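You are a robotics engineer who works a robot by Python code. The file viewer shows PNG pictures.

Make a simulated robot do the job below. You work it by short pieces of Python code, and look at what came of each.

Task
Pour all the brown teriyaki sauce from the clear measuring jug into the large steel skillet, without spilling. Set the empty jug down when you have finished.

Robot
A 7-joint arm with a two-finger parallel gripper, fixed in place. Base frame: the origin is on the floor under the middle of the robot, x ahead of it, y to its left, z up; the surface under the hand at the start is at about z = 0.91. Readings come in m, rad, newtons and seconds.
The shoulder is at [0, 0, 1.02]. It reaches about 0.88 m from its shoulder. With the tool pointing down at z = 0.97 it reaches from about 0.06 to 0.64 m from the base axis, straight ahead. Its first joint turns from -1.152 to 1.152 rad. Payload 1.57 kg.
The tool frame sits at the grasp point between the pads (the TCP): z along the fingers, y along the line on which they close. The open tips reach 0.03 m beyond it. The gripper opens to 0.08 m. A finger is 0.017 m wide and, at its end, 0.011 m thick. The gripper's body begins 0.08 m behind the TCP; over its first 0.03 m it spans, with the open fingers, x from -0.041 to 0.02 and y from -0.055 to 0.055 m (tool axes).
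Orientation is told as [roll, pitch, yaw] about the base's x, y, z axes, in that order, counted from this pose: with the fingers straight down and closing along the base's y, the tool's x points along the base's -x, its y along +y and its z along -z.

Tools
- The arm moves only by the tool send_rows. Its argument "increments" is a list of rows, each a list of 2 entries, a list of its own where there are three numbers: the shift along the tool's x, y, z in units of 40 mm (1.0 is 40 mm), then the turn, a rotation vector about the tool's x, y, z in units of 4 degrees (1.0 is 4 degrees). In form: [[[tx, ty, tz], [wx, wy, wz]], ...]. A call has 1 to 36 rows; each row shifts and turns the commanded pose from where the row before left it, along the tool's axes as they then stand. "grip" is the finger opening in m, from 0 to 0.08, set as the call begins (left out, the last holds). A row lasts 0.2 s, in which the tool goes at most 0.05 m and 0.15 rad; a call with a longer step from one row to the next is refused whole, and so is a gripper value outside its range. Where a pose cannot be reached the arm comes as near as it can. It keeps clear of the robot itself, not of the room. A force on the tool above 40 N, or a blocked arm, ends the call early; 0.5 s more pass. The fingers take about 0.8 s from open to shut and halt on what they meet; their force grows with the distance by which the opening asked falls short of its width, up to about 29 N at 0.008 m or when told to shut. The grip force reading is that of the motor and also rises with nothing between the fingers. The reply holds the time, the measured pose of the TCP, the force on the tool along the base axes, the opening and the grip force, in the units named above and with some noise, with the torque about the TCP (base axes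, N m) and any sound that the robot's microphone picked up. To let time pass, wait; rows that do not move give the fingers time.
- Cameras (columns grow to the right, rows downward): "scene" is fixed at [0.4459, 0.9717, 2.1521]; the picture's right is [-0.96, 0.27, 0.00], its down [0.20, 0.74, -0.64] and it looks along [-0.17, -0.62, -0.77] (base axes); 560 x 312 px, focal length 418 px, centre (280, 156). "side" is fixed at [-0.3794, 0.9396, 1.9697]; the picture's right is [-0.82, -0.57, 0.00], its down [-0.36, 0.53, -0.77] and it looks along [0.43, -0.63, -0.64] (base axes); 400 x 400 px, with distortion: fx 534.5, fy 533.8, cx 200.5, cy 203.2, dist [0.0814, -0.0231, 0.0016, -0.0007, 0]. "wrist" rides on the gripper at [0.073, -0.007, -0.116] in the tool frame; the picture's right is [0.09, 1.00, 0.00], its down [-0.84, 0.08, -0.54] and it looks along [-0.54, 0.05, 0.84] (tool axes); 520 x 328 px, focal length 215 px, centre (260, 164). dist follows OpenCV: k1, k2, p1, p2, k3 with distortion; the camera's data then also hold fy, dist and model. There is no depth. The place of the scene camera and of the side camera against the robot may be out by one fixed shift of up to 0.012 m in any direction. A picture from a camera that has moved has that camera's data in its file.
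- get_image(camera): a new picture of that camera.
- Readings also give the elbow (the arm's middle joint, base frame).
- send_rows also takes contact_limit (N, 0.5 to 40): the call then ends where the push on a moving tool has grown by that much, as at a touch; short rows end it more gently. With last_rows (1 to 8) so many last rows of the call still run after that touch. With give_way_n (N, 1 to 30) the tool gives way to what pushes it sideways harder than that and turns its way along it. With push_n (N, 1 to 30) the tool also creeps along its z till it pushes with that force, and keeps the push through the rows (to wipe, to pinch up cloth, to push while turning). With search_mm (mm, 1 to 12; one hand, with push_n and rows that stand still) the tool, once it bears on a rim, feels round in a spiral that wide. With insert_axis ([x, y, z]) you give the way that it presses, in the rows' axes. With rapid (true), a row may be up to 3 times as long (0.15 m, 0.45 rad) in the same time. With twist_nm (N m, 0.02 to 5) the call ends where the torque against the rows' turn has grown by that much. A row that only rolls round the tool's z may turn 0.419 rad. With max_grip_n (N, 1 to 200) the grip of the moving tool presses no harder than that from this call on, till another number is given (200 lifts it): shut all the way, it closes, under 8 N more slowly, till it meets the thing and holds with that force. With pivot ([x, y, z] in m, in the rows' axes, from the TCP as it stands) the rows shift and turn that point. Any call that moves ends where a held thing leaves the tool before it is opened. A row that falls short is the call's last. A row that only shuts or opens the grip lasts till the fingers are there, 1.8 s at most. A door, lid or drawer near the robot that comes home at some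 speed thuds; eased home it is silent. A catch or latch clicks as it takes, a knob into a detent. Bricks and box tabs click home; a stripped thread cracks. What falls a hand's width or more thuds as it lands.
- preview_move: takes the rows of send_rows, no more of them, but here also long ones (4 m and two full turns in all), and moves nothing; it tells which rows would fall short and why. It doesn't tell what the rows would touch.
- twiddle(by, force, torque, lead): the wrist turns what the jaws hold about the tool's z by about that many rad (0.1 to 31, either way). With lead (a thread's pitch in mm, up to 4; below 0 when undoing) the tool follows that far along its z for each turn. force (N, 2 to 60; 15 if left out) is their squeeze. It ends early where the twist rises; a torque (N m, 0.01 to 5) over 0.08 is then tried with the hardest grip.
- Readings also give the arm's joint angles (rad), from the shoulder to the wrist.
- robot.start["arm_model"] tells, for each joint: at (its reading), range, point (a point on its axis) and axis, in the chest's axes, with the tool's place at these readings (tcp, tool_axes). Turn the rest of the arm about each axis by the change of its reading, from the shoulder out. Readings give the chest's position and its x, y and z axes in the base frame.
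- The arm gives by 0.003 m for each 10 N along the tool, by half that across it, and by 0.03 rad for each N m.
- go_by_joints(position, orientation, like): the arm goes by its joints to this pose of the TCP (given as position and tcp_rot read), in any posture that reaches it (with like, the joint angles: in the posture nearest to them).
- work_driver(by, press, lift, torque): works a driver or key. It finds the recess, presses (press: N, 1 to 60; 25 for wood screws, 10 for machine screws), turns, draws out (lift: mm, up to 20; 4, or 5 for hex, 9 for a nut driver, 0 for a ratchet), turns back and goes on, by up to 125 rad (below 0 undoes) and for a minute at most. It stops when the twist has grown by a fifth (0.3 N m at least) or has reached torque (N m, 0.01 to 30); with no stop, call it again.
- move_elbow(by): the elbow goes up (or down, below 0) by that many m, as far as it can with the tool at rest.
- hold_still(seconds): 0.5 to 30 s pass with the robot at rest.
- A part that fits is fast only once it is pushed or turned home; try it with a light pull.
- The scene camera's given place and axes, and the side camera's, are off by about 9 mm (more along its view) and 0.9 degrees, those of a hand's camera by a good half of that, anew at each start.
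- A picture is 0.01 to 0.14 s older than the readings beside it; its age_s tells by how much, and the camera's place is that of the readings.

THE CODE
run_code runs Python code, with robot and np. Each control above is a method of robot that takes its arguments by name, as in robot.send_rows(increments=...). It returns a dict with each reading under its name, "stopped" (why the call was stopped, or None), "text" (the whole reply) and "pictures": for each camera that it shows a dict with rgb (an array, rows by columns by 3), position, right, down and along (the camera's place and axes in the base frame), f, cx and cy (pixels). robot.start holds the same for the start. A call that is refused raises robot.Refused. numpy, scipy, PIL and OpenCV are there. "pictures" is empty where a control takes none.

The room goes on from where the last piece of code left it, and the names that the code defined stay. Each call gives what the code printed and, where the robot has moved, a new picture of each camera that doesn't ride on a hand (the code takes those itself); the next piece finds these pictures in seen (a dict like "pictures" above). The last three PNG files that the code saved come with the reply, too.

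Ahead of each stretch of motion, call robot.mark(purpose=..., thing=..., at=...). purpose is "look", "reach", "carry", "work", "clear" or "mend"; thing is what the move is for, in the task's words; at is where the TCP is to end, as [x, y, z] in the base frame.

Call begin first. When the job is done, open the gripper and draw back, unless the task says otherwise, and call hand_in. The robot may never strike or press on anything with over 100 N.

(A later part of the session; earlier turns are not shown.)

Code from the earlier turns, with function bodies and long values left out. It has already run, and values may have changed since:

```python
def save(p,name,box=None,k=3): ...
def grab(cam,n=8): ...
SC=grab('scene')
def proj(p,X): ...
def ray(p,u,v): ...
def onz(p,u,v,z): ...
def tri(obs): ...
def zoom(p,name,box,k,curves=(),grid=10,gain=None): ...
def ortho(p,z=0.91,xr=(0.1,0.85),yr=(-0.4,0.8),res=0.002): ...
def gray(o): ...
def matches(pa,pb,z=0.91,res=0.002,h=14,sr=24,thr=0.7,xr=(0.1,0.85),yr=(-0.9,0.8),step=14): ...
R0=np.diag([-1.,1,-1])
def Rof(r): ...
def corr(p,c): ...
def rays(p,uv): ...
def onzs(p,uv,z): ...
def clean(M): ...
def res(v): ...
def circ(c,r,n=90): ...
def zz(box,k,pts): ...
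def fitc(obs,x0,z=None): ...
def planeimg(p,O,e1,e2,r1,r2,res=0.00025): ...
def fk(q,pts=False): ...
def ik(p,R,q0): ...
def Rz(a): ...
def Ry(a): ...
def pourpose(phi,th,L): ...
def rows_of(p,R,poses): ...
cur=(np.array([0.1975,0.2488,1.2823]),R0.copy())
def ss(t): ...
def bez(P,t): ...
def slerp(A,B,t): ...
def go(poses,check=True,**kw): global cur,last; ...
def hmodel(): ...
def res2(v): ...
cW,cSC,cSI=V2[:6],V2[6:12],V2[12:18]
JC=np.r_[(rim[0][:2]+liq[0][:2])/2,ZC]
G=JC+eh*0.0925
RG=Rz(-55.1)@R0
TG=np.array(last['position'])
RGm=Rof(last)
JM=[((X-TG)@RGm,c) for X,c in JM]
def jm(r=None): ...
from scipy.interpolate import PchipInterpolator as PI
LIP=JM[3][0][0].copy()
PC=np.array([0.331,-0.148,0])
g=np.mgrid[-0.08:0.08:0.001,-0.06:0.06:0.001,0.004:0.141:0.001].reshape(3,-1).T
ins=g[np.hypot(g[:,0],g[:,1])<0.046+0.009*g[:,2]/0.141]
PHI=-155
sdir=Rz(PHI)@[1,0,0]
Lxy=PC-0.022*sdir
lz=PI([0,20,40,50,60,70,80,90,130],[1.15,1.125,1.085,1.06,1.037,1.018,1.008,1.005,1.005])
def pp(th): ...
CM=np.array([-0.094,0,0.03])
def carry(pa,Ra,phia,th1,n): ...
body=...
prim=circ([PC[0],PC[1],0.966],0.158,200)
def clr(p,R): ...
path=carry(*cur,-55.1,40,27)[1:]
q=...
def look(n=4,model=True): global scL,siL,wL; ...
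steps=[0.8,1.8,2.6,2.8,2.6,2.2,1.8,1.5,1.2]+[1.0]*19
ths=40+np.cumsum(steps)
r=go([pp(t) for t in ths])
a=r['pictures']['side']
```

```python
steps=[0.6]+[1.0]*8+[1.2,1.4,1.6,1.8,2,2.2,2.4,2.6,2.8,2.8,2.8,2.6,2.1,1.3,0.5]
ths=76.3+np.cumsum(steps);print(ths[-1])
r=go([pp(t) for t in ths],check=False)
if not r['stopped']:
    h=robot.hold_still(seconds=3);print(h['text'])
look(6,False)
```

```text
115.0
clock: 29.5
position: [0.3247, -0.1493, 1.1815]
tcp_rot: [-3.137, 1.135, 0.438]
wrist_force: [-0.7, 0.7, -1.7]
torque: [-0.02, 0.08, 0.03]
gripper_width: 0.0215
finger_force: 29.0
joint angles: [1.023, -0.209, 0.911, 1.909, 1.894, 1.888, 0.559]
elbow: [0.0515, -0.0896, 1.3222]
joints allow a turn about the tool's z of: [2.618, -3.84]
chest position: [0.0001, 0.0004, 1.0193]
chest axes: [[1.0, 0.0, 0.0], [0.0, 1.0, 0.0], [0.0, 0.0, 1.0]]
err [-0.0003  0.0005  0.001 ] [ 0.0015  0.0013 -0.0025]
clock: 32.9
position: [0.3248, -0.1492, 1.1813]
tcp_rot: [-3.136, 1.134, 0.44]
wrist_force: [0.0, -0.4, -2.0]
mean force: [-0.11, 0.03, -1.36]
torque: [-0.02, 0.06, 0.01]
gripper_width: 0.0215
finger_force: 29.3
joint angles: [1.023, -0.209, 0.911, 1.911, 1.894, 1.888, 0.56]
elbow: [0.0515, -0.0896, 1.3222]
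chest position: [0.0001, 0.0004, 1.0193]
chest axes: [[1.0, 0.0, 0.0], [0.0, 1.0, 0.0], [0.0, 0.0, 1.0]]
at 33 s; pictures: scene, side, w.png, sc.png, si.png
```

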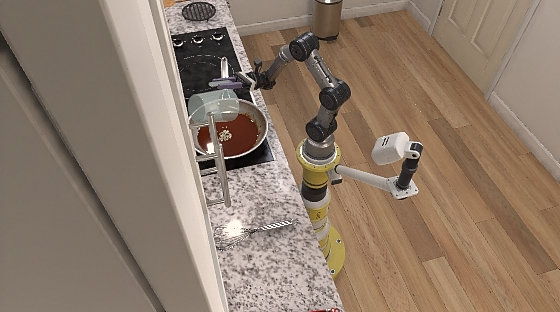

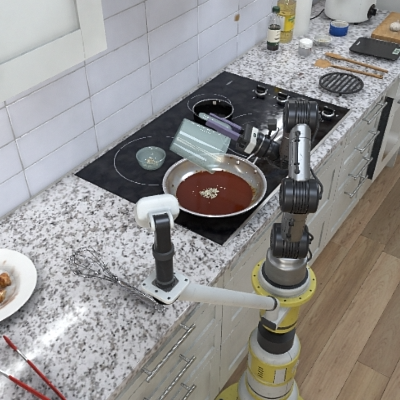

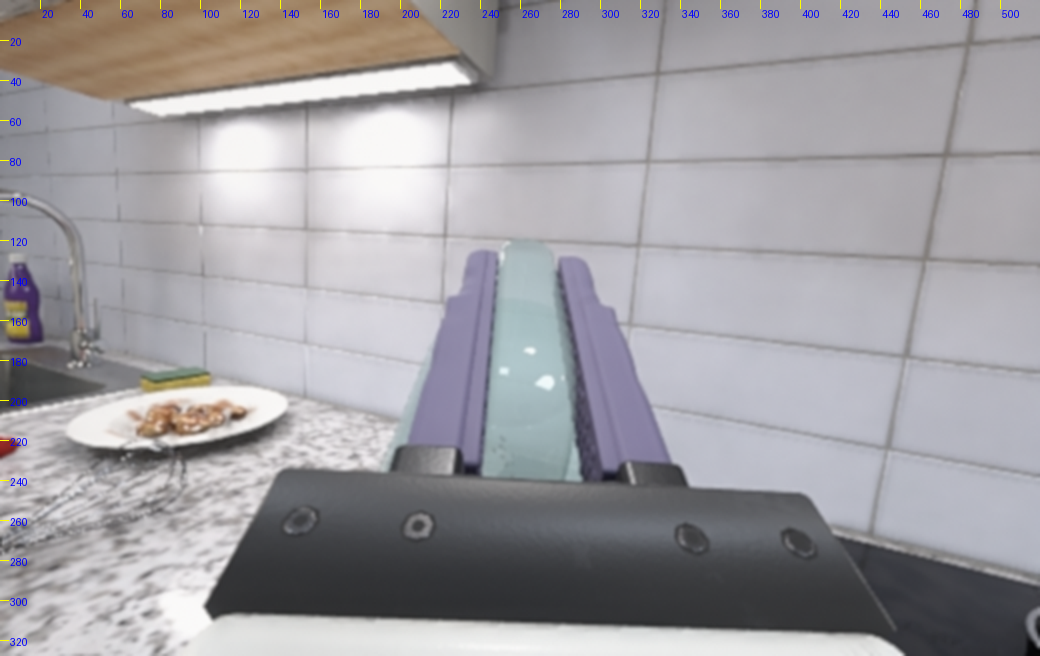

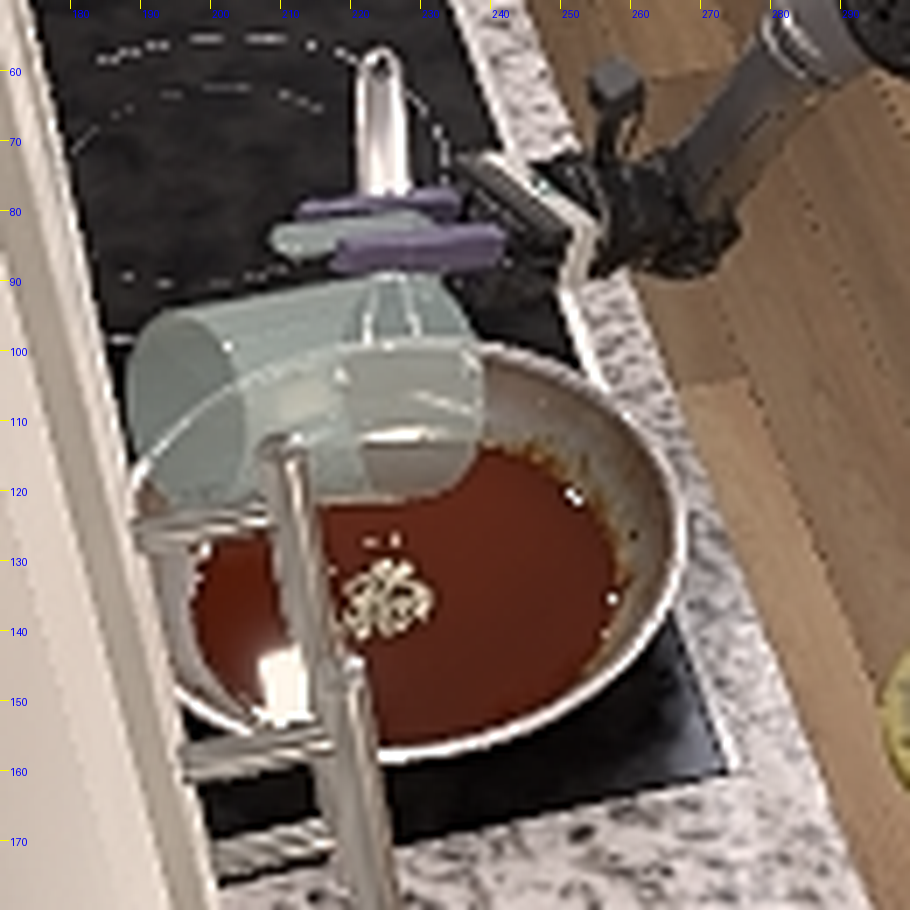

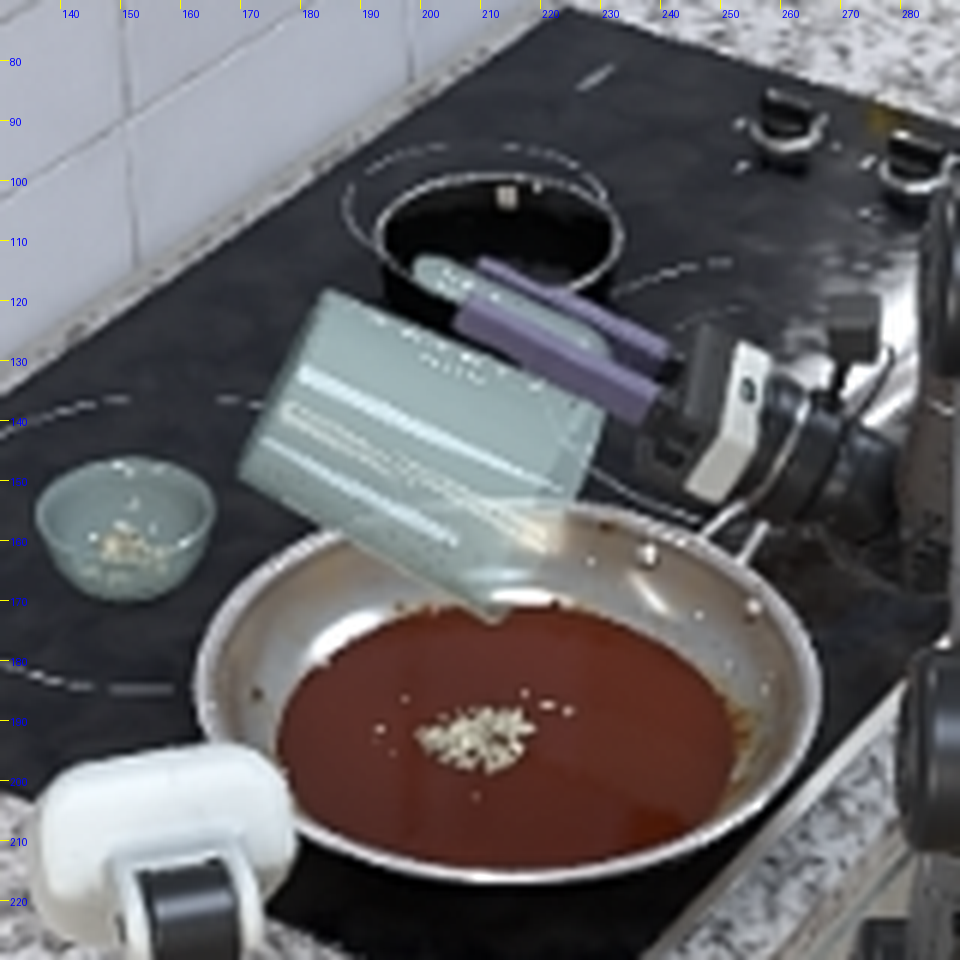

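```python
Gd=G+[0.002,-0.003,0.008]
def back(n=36):
    out=[];c1=Gd+RG@CM
    for t in np.arange(0,n+1)/n:
        th=115*(1-ss(np.clip(t/0.56,0,1)))
        u=ss(np.clip((t-0.27)/0.73,0,1))
        pe,Re=pp(th);c0=pe+Re@CM+[0,0,0.015*ss(np.clip(t/0.25,0,1))]
        c=bez([c0,c0+[-0.01,0.16,0.0],c1+[0.0,-0.01,0.11],c1],u)
        R=Rz(PHI+(-55.1-PHI)*ss(np.clip((t-0.27)/0.68,0,1)))@Ry(th)@R0
        out.append((c-R@CM,R))
    return out
pb=back();print(pb[0][0]-cur[0]);pb=pb[1:]
q=np.array(h['joint angles'])
for p,R in pb:
    q,e1,e2=ik(p,R,q);print(p,np.round(p+R@LIP,3),np.round(clr(p,R),3),np.round(q,2),round(e1,4))
rw=np.array(rows_of(*cur,pb));print(np.linalg.norm(rw[:,0],axis=1).max()*0.04,np.linalg.norm(rw[:,1],axis=1).max()*np.radians(4))
print(robot.preview_move(increments=rw.tolist())['text'])
```

```text
[0. 0. 0.]
[ 0.3273 -0.1488  1.1814] [ 0.351 -0.139  1.006] [0.118 1.006] [ 1.02 -0.22  0.91  1.91  1.89  1.87  0.57] 0.0
[ 0.3339 -0.1457  1.1837] [ 0.351 -0.139  1.007] [0.115 1.007] [ 1.   -0.24  0.89  1.91  1.89  1.82  0.6 ] 0.0
[ 0.3443 -0.1408  1.1865] [ 0.351 -0.139  1.009] [0.109 1.009] [ 0.98 -0.26  0.86  1.9   1.88  1.74  0.64] 0.0
[ 0.3581 -0.1344  1.1888] [ 0.351 -0.139  1.011] [0.102 1.011] [ 0.94 -0.28  0.82  1.9   1.86  1.63  0.69] 0.0
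[ 0.3746 -0.1267  1.1895] [ 0.351 -0.139  1.014] [0.092 1.014] [ 0.89 -0.3   0.77  1.88  1.83  1.5   0.75] 0.0
[ 0.3933 -0.118   1.1875] [ 0.351 -0.139  1.016] [0.079 1.016] [ 0.83 -0.3   0.72  1.86  1.78  1.35  0.83] 0.0
[ 0.4131 -0.1087  1.1836] [ 0.351 -0.139  1.02 ] [0.065 1.02 ] [ 0.75 -0.29  0.66  1.82  1.7   1.19  0.94] 0.0
[ 0.4331 -0.0994  1.179 ] [ 0.351 -0.139  1.026] [0.052 1.018] [ 0.67 -0.25  0.6   1.78  1.58  1.04  1.08] 0.0
[ 0.4523 -0.0905  1.1761] [ 0.351 -0.139  1.038] [0.044 1.01 ] [ 0.58 -0.2   0.51  1.72  1.4   0.92  1.28] 0.0
[ 0.4697 -0.0822  1.1755] [ 0.351 -0.139  1.056] [0.042 1.008] [ 0.5  -0.12  0.41  1.65  1.15  0.84  1.54] 0.0
[ 0.484  -0.0717  1.1747] [ 0.351 -0.137  1.076] [0.044 1.009] [ 0.41 -0.03  0.33  1.56  0.88  0.85  1.82] 0.0
[ 0.4943 -0.0576  1.1733] [ 0.352 -0.132  1.097] [0.051 1.013] [0.33 0.06 0.26 1.46 0.64 0.93 2.05] 0.0
[ 0.5    -0.0399  1.1679] [ 0.353 -0.125  1.115] [0.057 1.016] [0.25 0.14 0.21 1.37 0.46 1.03 2.21] 0.0
[ 0.5007 -0.0182  1.1603] [ 0.354 -0.115  1.13 ] [0.06  1.019] [0.17 0.21 0.18 1.29 0.33 1.15 2.31] 0.0
[0.4965 0.0076 1.1504] [ 0.355 -0.1    1.142] [0.061 1.021] [0.08 0.26 0.16 1.24 0.23 1.25 2.37] 0.0
[0.4881 0.0374 1.1399] [ 0.355 -0.08   1.15 ] [0.06  1.022] [-0.01  0.3   0.15  1.21  0.15  1.32  2.41] 0.0
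[0.4763 0.0712 1.1302] [ 0.355 -0.056  1.156] [0.059 1.024] [-0.11  0.32  0.15  1.2   0.09  1.38  2.43] 0.0
[0.462  0.1086 1.1218] [ 0.355 -0.028  1.159] [0.059 1.024] [-0.21  0.33  0.15  1.2   0.04  1.41  2.45] 0.0
[0.4462 0.1489 1.1153] [0.354 0.004 1.161] [0.062 1.024] [-0.32  0.34  0.15  1.2   0.01  1.43  2.46] 0.0
[0.4296 0.1913 1.1112] [0.353 0.038 1.16 ] [0.079 1.023] [-0.42  0.35  0.15  1.19  0.    1.44  2.46] 0.0
[0.4124 0.2345 1.1085] [0.352 0.074 1.157] [0.107 1.02 ] [-0.52  0.37  0.15  1.18 -0.    1.44  2.45] 0.0
[0.3942 0.2774 1.1048] [0.351 0.112 1.153] [0.139 1.017] [-0.61  0.39  0.15  1.16 -0.    1.44  2.44] 0.0
[0.3756 0.3187 1.1002] [0.351 0.15  1.149] [0.174 1.012] [-0.7   0.43  0.14  1.12 -0.    1.45  2.43] 0.0
[0.3571 0.3573 1.0945] [0.35  0.186 1.143] [0.209 1.006] [-0.79  0.47  0.13  1.08 -0.    1.46  2.4 ] 0.0
[0.3393 0.3923 1.0877] [0.35  0.222 1.136] [0.242 0.999] [-0.86  0.52  0.12  1.03 -0.    1.47  2.37] 0.0
[0.3226 0.4229 1.0799] [0.35  0.254 1.129] [0.273 0.992] [-0.92  0.57  0.11  0.98 -0.    1.48  2.34] 0.0
[0.3075 0.4486 1.0711] [0.35  0.283 1.12 ] [0.299 0.983] [-0.97  0.62  0.11  0.93 -0.    1.48  2.3 ] 0.0
[0.2943 0.4691 1.0615] [0.351 0.308 1.11 ] [0.321 0.973] [-1.01  0.66  0.1   0.89 -0.    1.48  2.25] 0.0
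[0.2833 0.4847 1.0515] [0.352 0.328 1.1  ] [0.339 0.963] [-1.04  0.69  0.1   0.87 -0.    1.48  2.21] 0.0
[0.2743 0.4957 1.0414] [0.353 0.344 1.09 ] [0.352 0.953] [-1.07  0.71  0.11  0.86 -0.    1.46  2.16] 0.0
[0.2676 0.5027 1.0315] [0.354 0.355 1.08 ] [0.36  0.943] [-1.08  0.72  0.12  0.87 -0.    1.44  2.12] 0.0
[0.2628 0.5068 1.0224] [0.356 0.363 1.071] [0.366 0.934] [-1.09  0.72  0.13  0.88 -0.    1.42  2.09] 0.0
[0.26   0.5088 1.0145] [0.357 0.368 1.063] [0.369 0.926] [-1.1   0.72  0.14  0.89 -0.    1.4   2.07] 0.0
[0.2587 0.5099 1.0084] [0.357 0.37  1.057] [0.37 0.92] [-1.1   0.72  0.15  0.9  -0.    1.38  2.06] 0.0
[0.2586 0.5105 1.0044] [0.357 0.371 1.053] [0.37  0.916] [-1.1   0.72  0.15  0.9  -0.    1.37  2.06] 0.0
[0.2586 0.5106 1.003 ] [0.357 0.371 1.052] [0.37  0.915] [-1.1   0.72  0.15  0.9  -0.    1.37  2.06] 0.0
0.04669997655510772 0.14953407154321124
every row is in reach
at 33 s; pictures: scene, side
```

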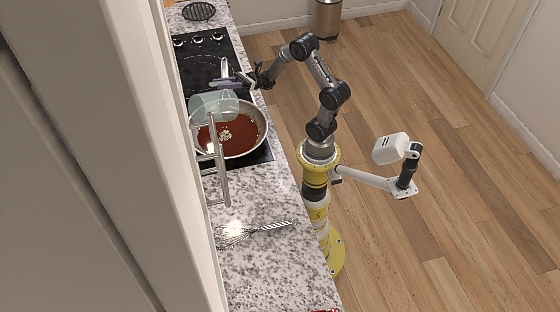

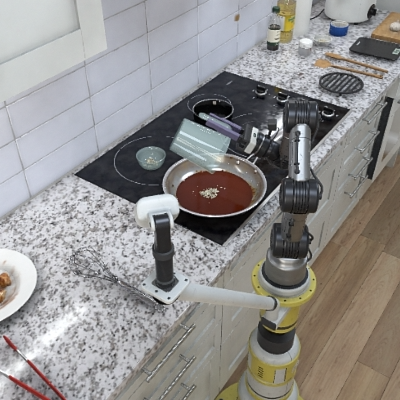

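```python
def back(n=36):
    out=[];c1=Gd+RG@CM
    for t in np.arange(1,n+1)/n:
        th=115*(1-ss(np.clip(t/0.58,0,1)))
        u=ss(np.clip((t-0.27)/0.73,0,1))
        pe,Re=pp(th);c0=pe+Re@CM+[0,0,0.015*ss(np.clip(t/0.25,0,1))]
        c=bez([c0,c0+[-0.01,0.16,0.0],c1+[0.0,-0.01,0.13],c1],u)
        R=Rz(PHI+(-55.1-PHI)*ss(np.clip((t-0.27)/0.68,0,1)))@Ry(th)@R0
        out.append((c-R@CM,R))
    return out
robot.mark(purpose='carry',thing='empty jug',at=(Gd-[0,0,0.008]).tolist())
r=go(back())
if r and not r['stopped']:
    p0=cur[0]
    r=go([(p0-[0,0,0.002*i],RG) for i in range(1,8)],contact_limit=2.5)
wL=corr(grab('wrist'),cW);scL=corr(grab('scene'),cSC);siL=corr(grab('side'),cSI)
zoom(wL,'w.png',(140,60,400,280),4,grid=20)
zoom(scL,'sc.png',(235,190,355,305),8,jm());zoom(siL,'si.png',(0,210,140,365),6,jm())
```

```text
clock: 40.3
position: [0.2563, 0.5108, 1.0053]
tcp_rot: [0.002, 0.0, -0.961]
wrist_force: [-1.0, -1.0, -2.4]
torque: [0.12, 0.1, 0.01]
gripper_width: 0.0216
finger_force: 28.8
joint angles: [-1.105, 0.733, 0.12, 0.927, 0.0, 1.361, 2.065]
elbow: [0.127, 0.2527, 1.2559]
joints allow a turn about the tool's z of: [0.873, -5.061]
chest position: [0.0001, 0.0004, 1.0193]
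chest axes: [[1.0, 0.0, 0.0], [0.0, 1.0, 0.0], [0.0, 0.0, 1.0]]
err [-0.0023  0.0002  0.0023] [ 0.0011 -0.0016  0.0007]
clock: 42.0
position: [0.2588, 0.5111, 0.9967]
tcp_rot: [0.001, -0.001, -0.962]
wrist_force: [-1.0, 0.7, 0.6]
torque: [0.05, 0.02, 0.0]
gripper_width: 0.0216
finger_force: 29.3
joint angles: [-1.103, 0.733, 0.131, 0.935, -0.002, 1.342, 2.065]
elbow: [0.1254, 0.2511, 1.2562]
joints allow a turn about the tool's z of: [0.873, -5.061]
chest position: [0.0001, 0.0004, 1.0193]
chest axes: [[1.0, 0.0, 0.0], [0.0, 1.0, 0.0], [0.0, 0.0, 1.0]]
stopped in row 6: the force on the tool changed by as much as was asked; the commanded pose now lies on the row's line, as far along as the tool got
err [0.0002 0.0005 0.0077] [-0.0002 -0.0014 -0.0003]
at 42 s; pictures: scene, side, w.png, sc.png, si.png
```

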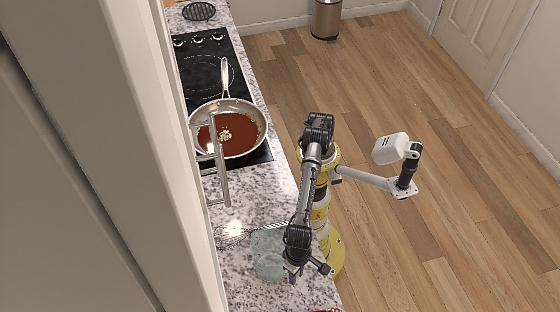

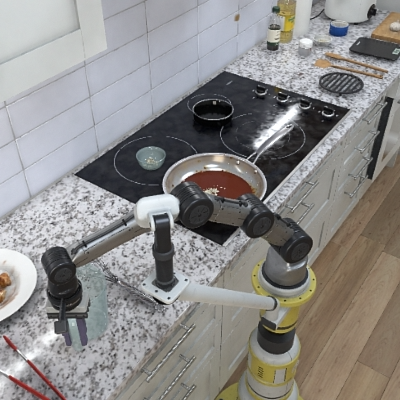

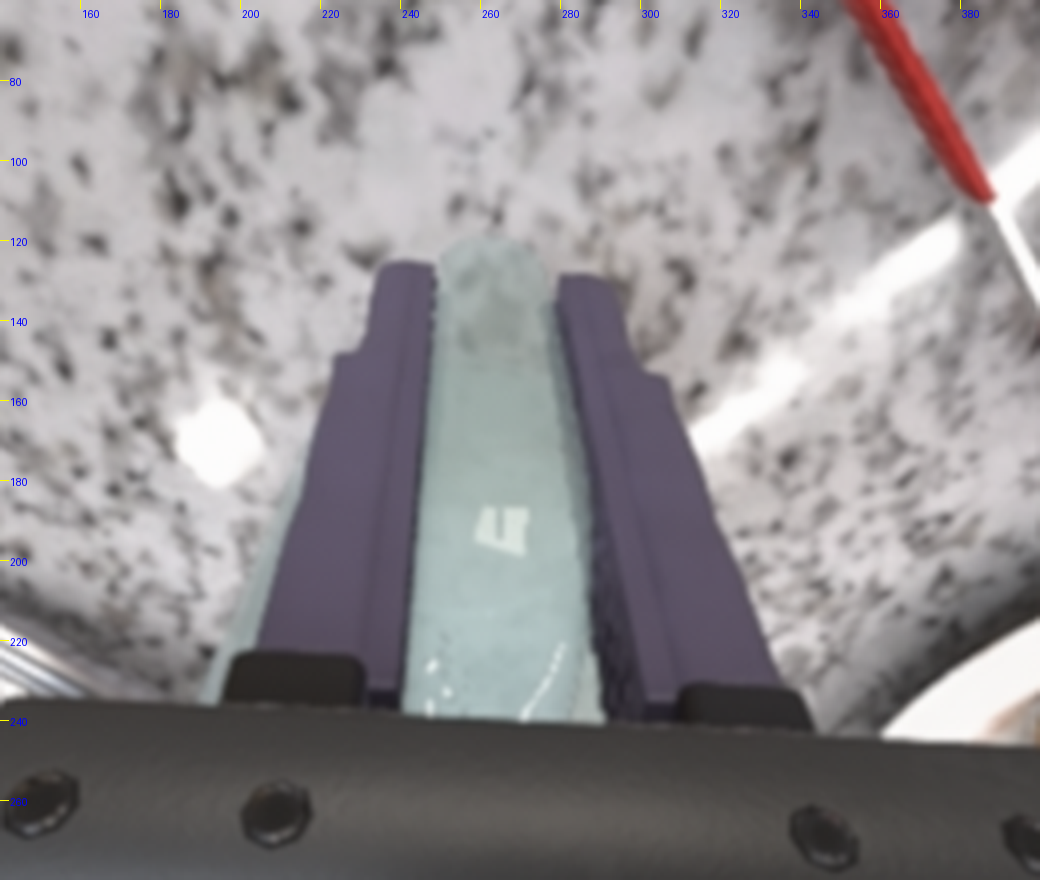

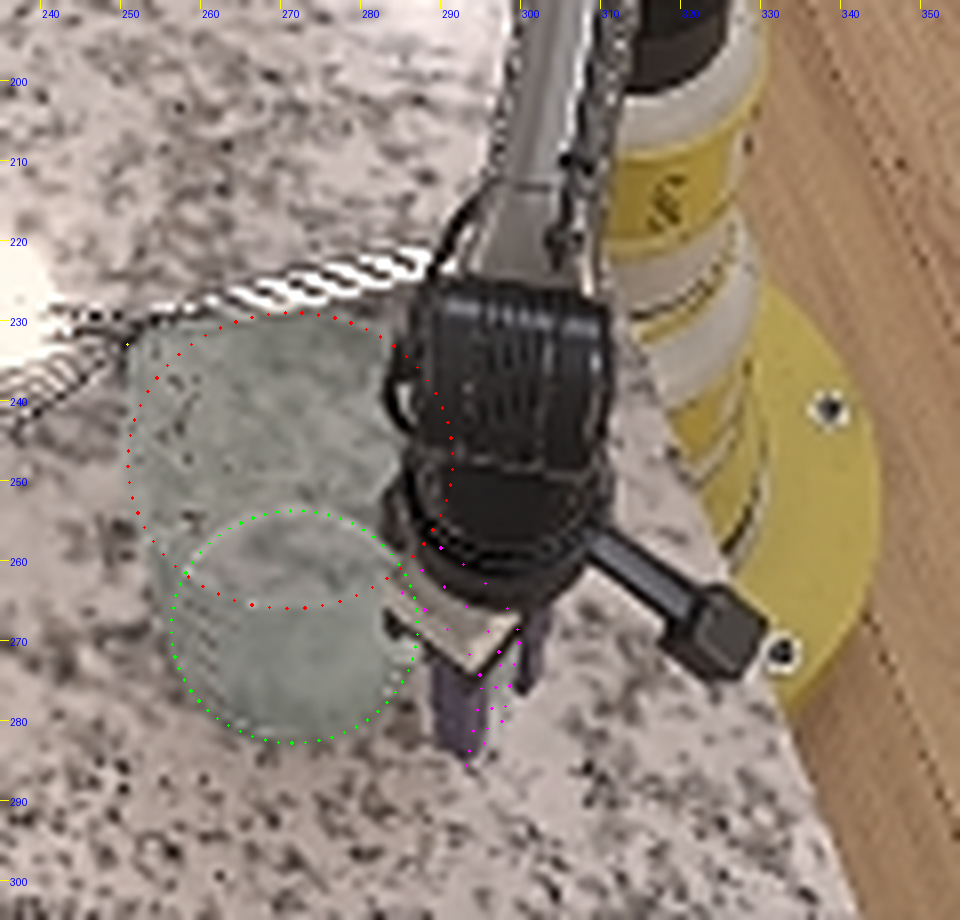

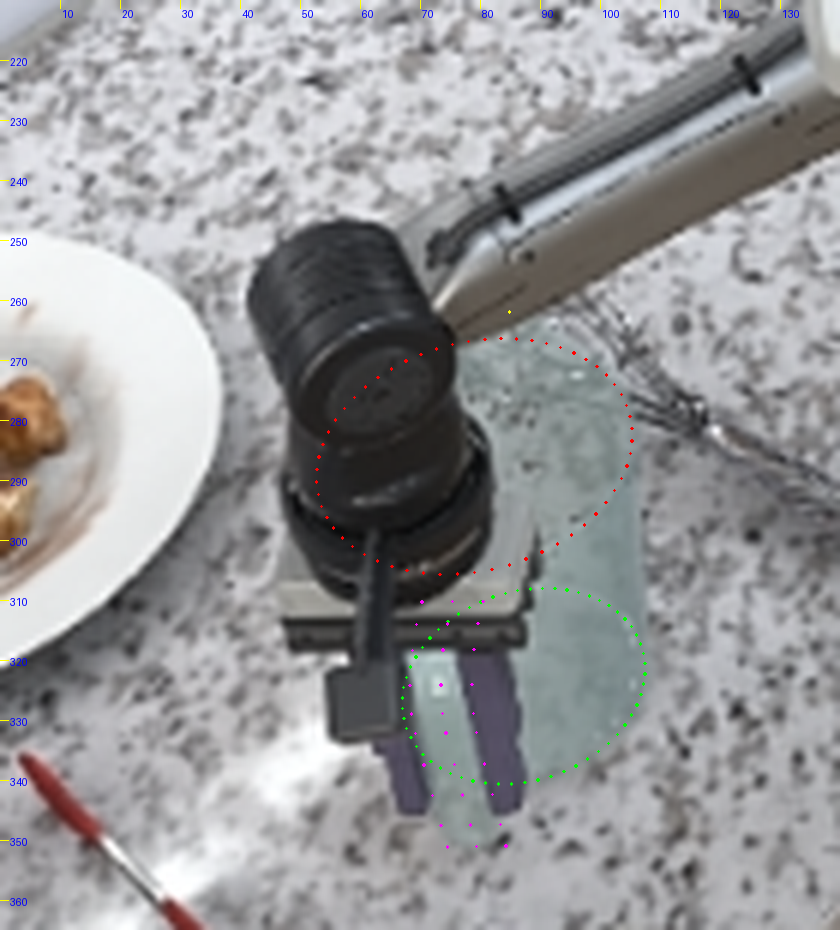

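```python
E=np.array([0.245,0.43,1.2])
robot.mark(purpose='clear',thing='empty jug',at=E.tolist())
r=go([cur],check=False,grip=0.055)
if r['gripper_width']>0.045:
    p0,Ra=cur;n=10
    r=go([(bez([p0,p0+[0,0,0.11],p0+[0,0,0.17],E],ss(t)),Ra) for t in np.arange(1,n+1)/n],grip=0.08)
wL=corr(grab('wrist'),cW);scL=corr(grab('scene'),cSC);siL=corr(grab('side'),cSI)
zoom(wL,'w.png',(0,0,520,328),2,grid=0)
both=dict(scL);both['rgb']=np.hstack([SC['rgb'][40:312,170:340],scL['rgb'][40:312,170:340]])
zoom(both,'sc.png',(0,0,340,272),4,grid=0);zoom(siL,'si.png',(0,0,400,400),3,grid=0)
```

```text
clock: 42.5
position: [0.2589, 0.511, 0.9967]
tcp_rot: [-0.001, 0.001, -0.962]
wrist_force: [-0.2, 0.7, -0.4]
mean force: [0.0, -0.21, 0.16]
torque: [0.02, -0.02, -0.03]
gripper_width: 0.0549
finger_force: 0.0
joint angles: [-1.103, 0.733, 0.131, 0.935, -0.002, 1.342, 2.063]
elbow: [0.1254, 0.2511, 1.2562]
joints allow a turn about the tool's z of: [0.873, -5.061]
chest position: [0.0001, 0.0004, 1.0193]
chest axes: [[1.0, 0.0, 0.0], [0.0, 1.0, 0.0], [0.0, 0.0, 1.0]]
err [ 0.0001 -0.0001  0.    ] [0.0005 0.0028 0.    ]
clock: 44.8
position: [0.2444, 0.429, 1.2013]
tcp_rot: [0.001, 0.001, -0.962]
wrist_force: [0.3, 0.2, -0.3]
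torque: [-0.01, 0.03, 0.02]
gripper_width: 0.0797
finger_force: 0.1
joint angles: [-1.052, 0.599, -0.08, 0.792, 0.0, 1.829, 2.014]
elbow: [0.11, 0.1936, 1.3197]
joints allow a turn about the tool's z of: [0.873, -4.887]
chest position: [0.0001, 0.0004, 1.0193]
chest axes: [[1.0, 0.0, 0.0], [0.0, 1.0, 0.0], [0.0, 0.0, 1.0]]
err [-0.0006 -0.001   0.0013] [0.0016 0.0011 0.    ]
at 45 s; pictures: scene, side, w.png, sc.png, si.png
```

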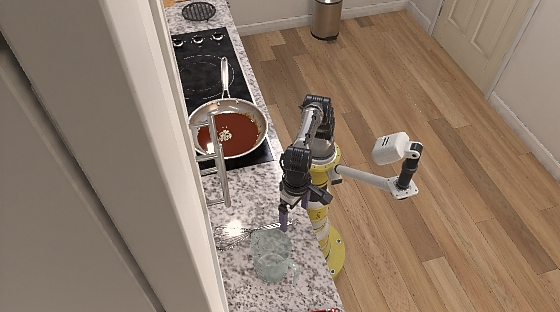

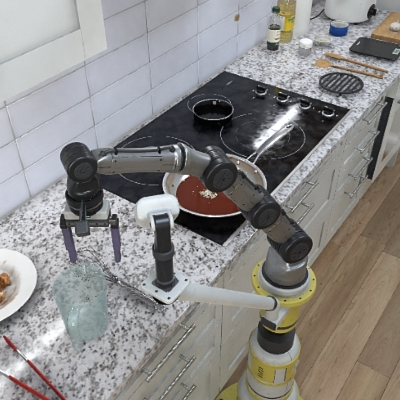

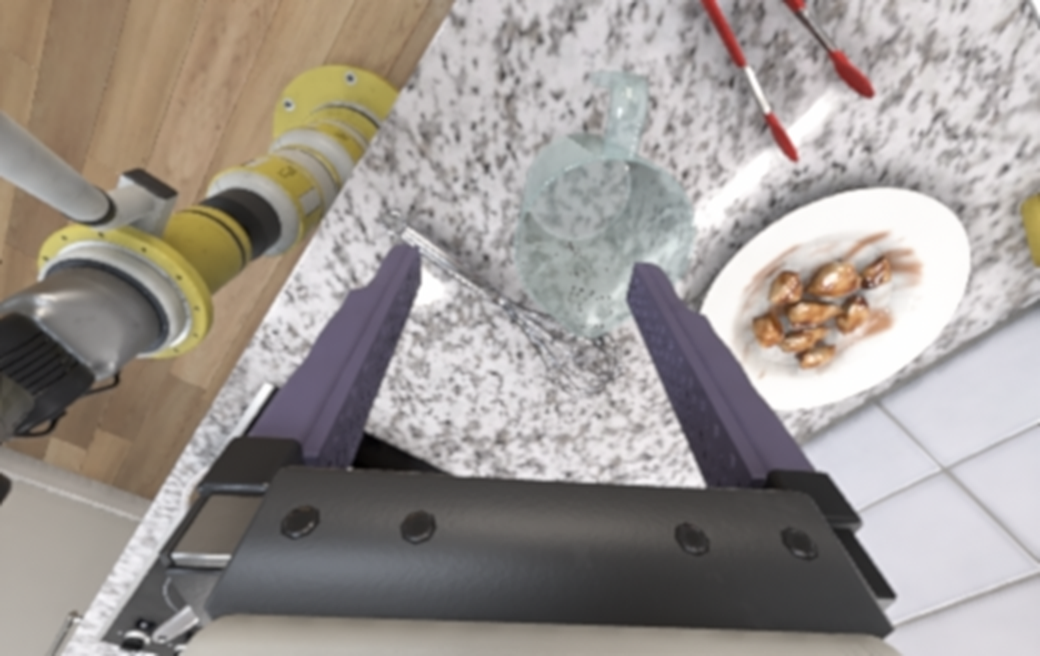

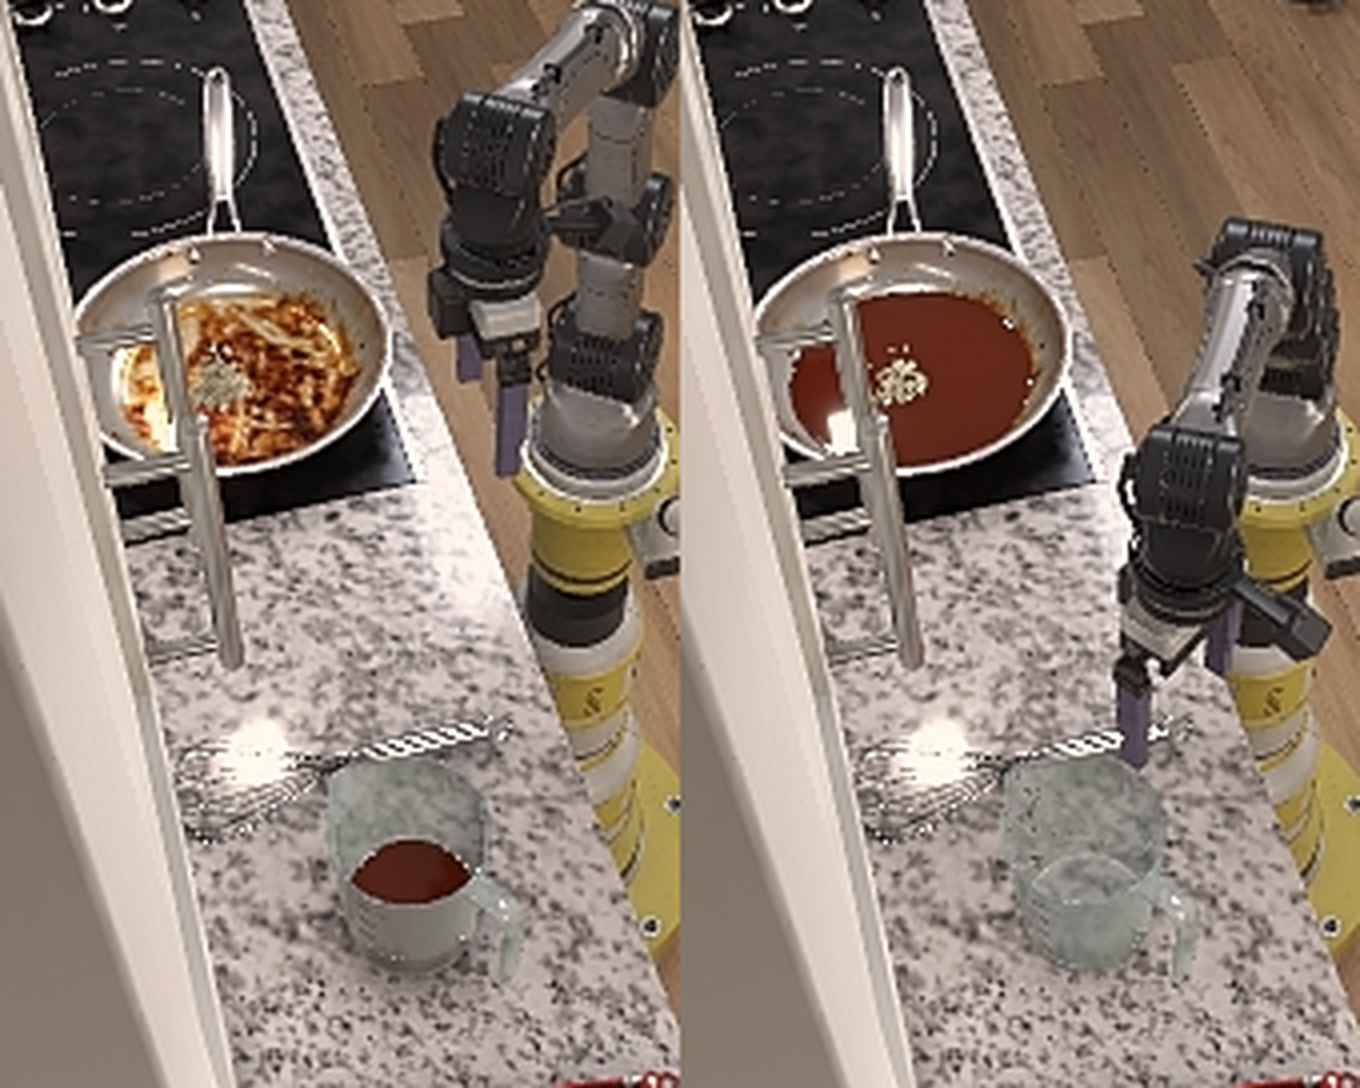

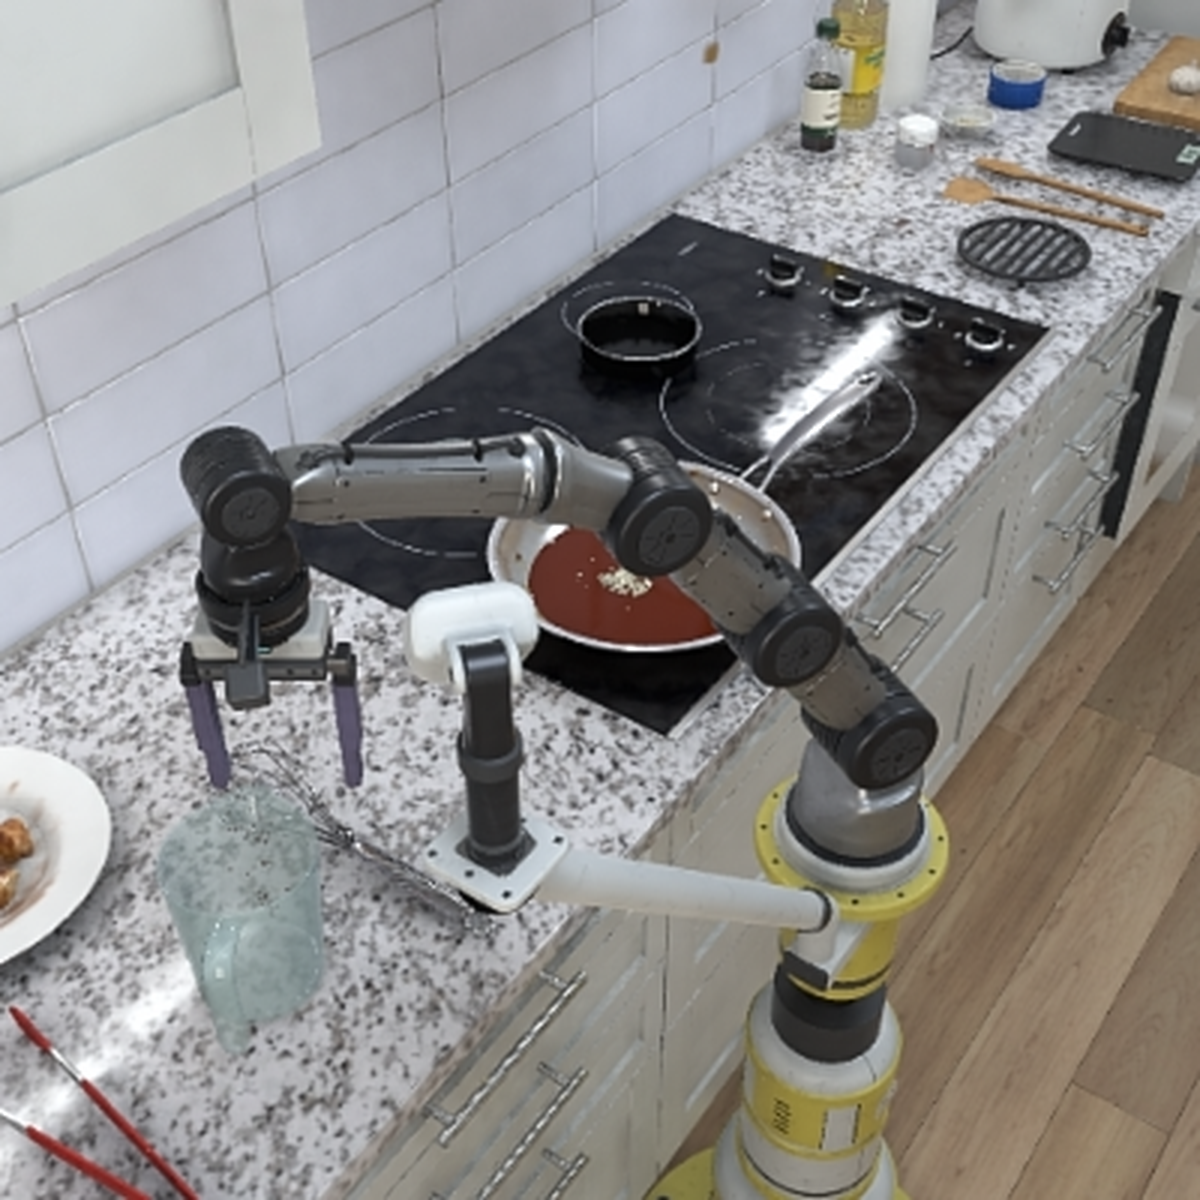

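Request:
hand_in()

```text
Handed in.
```

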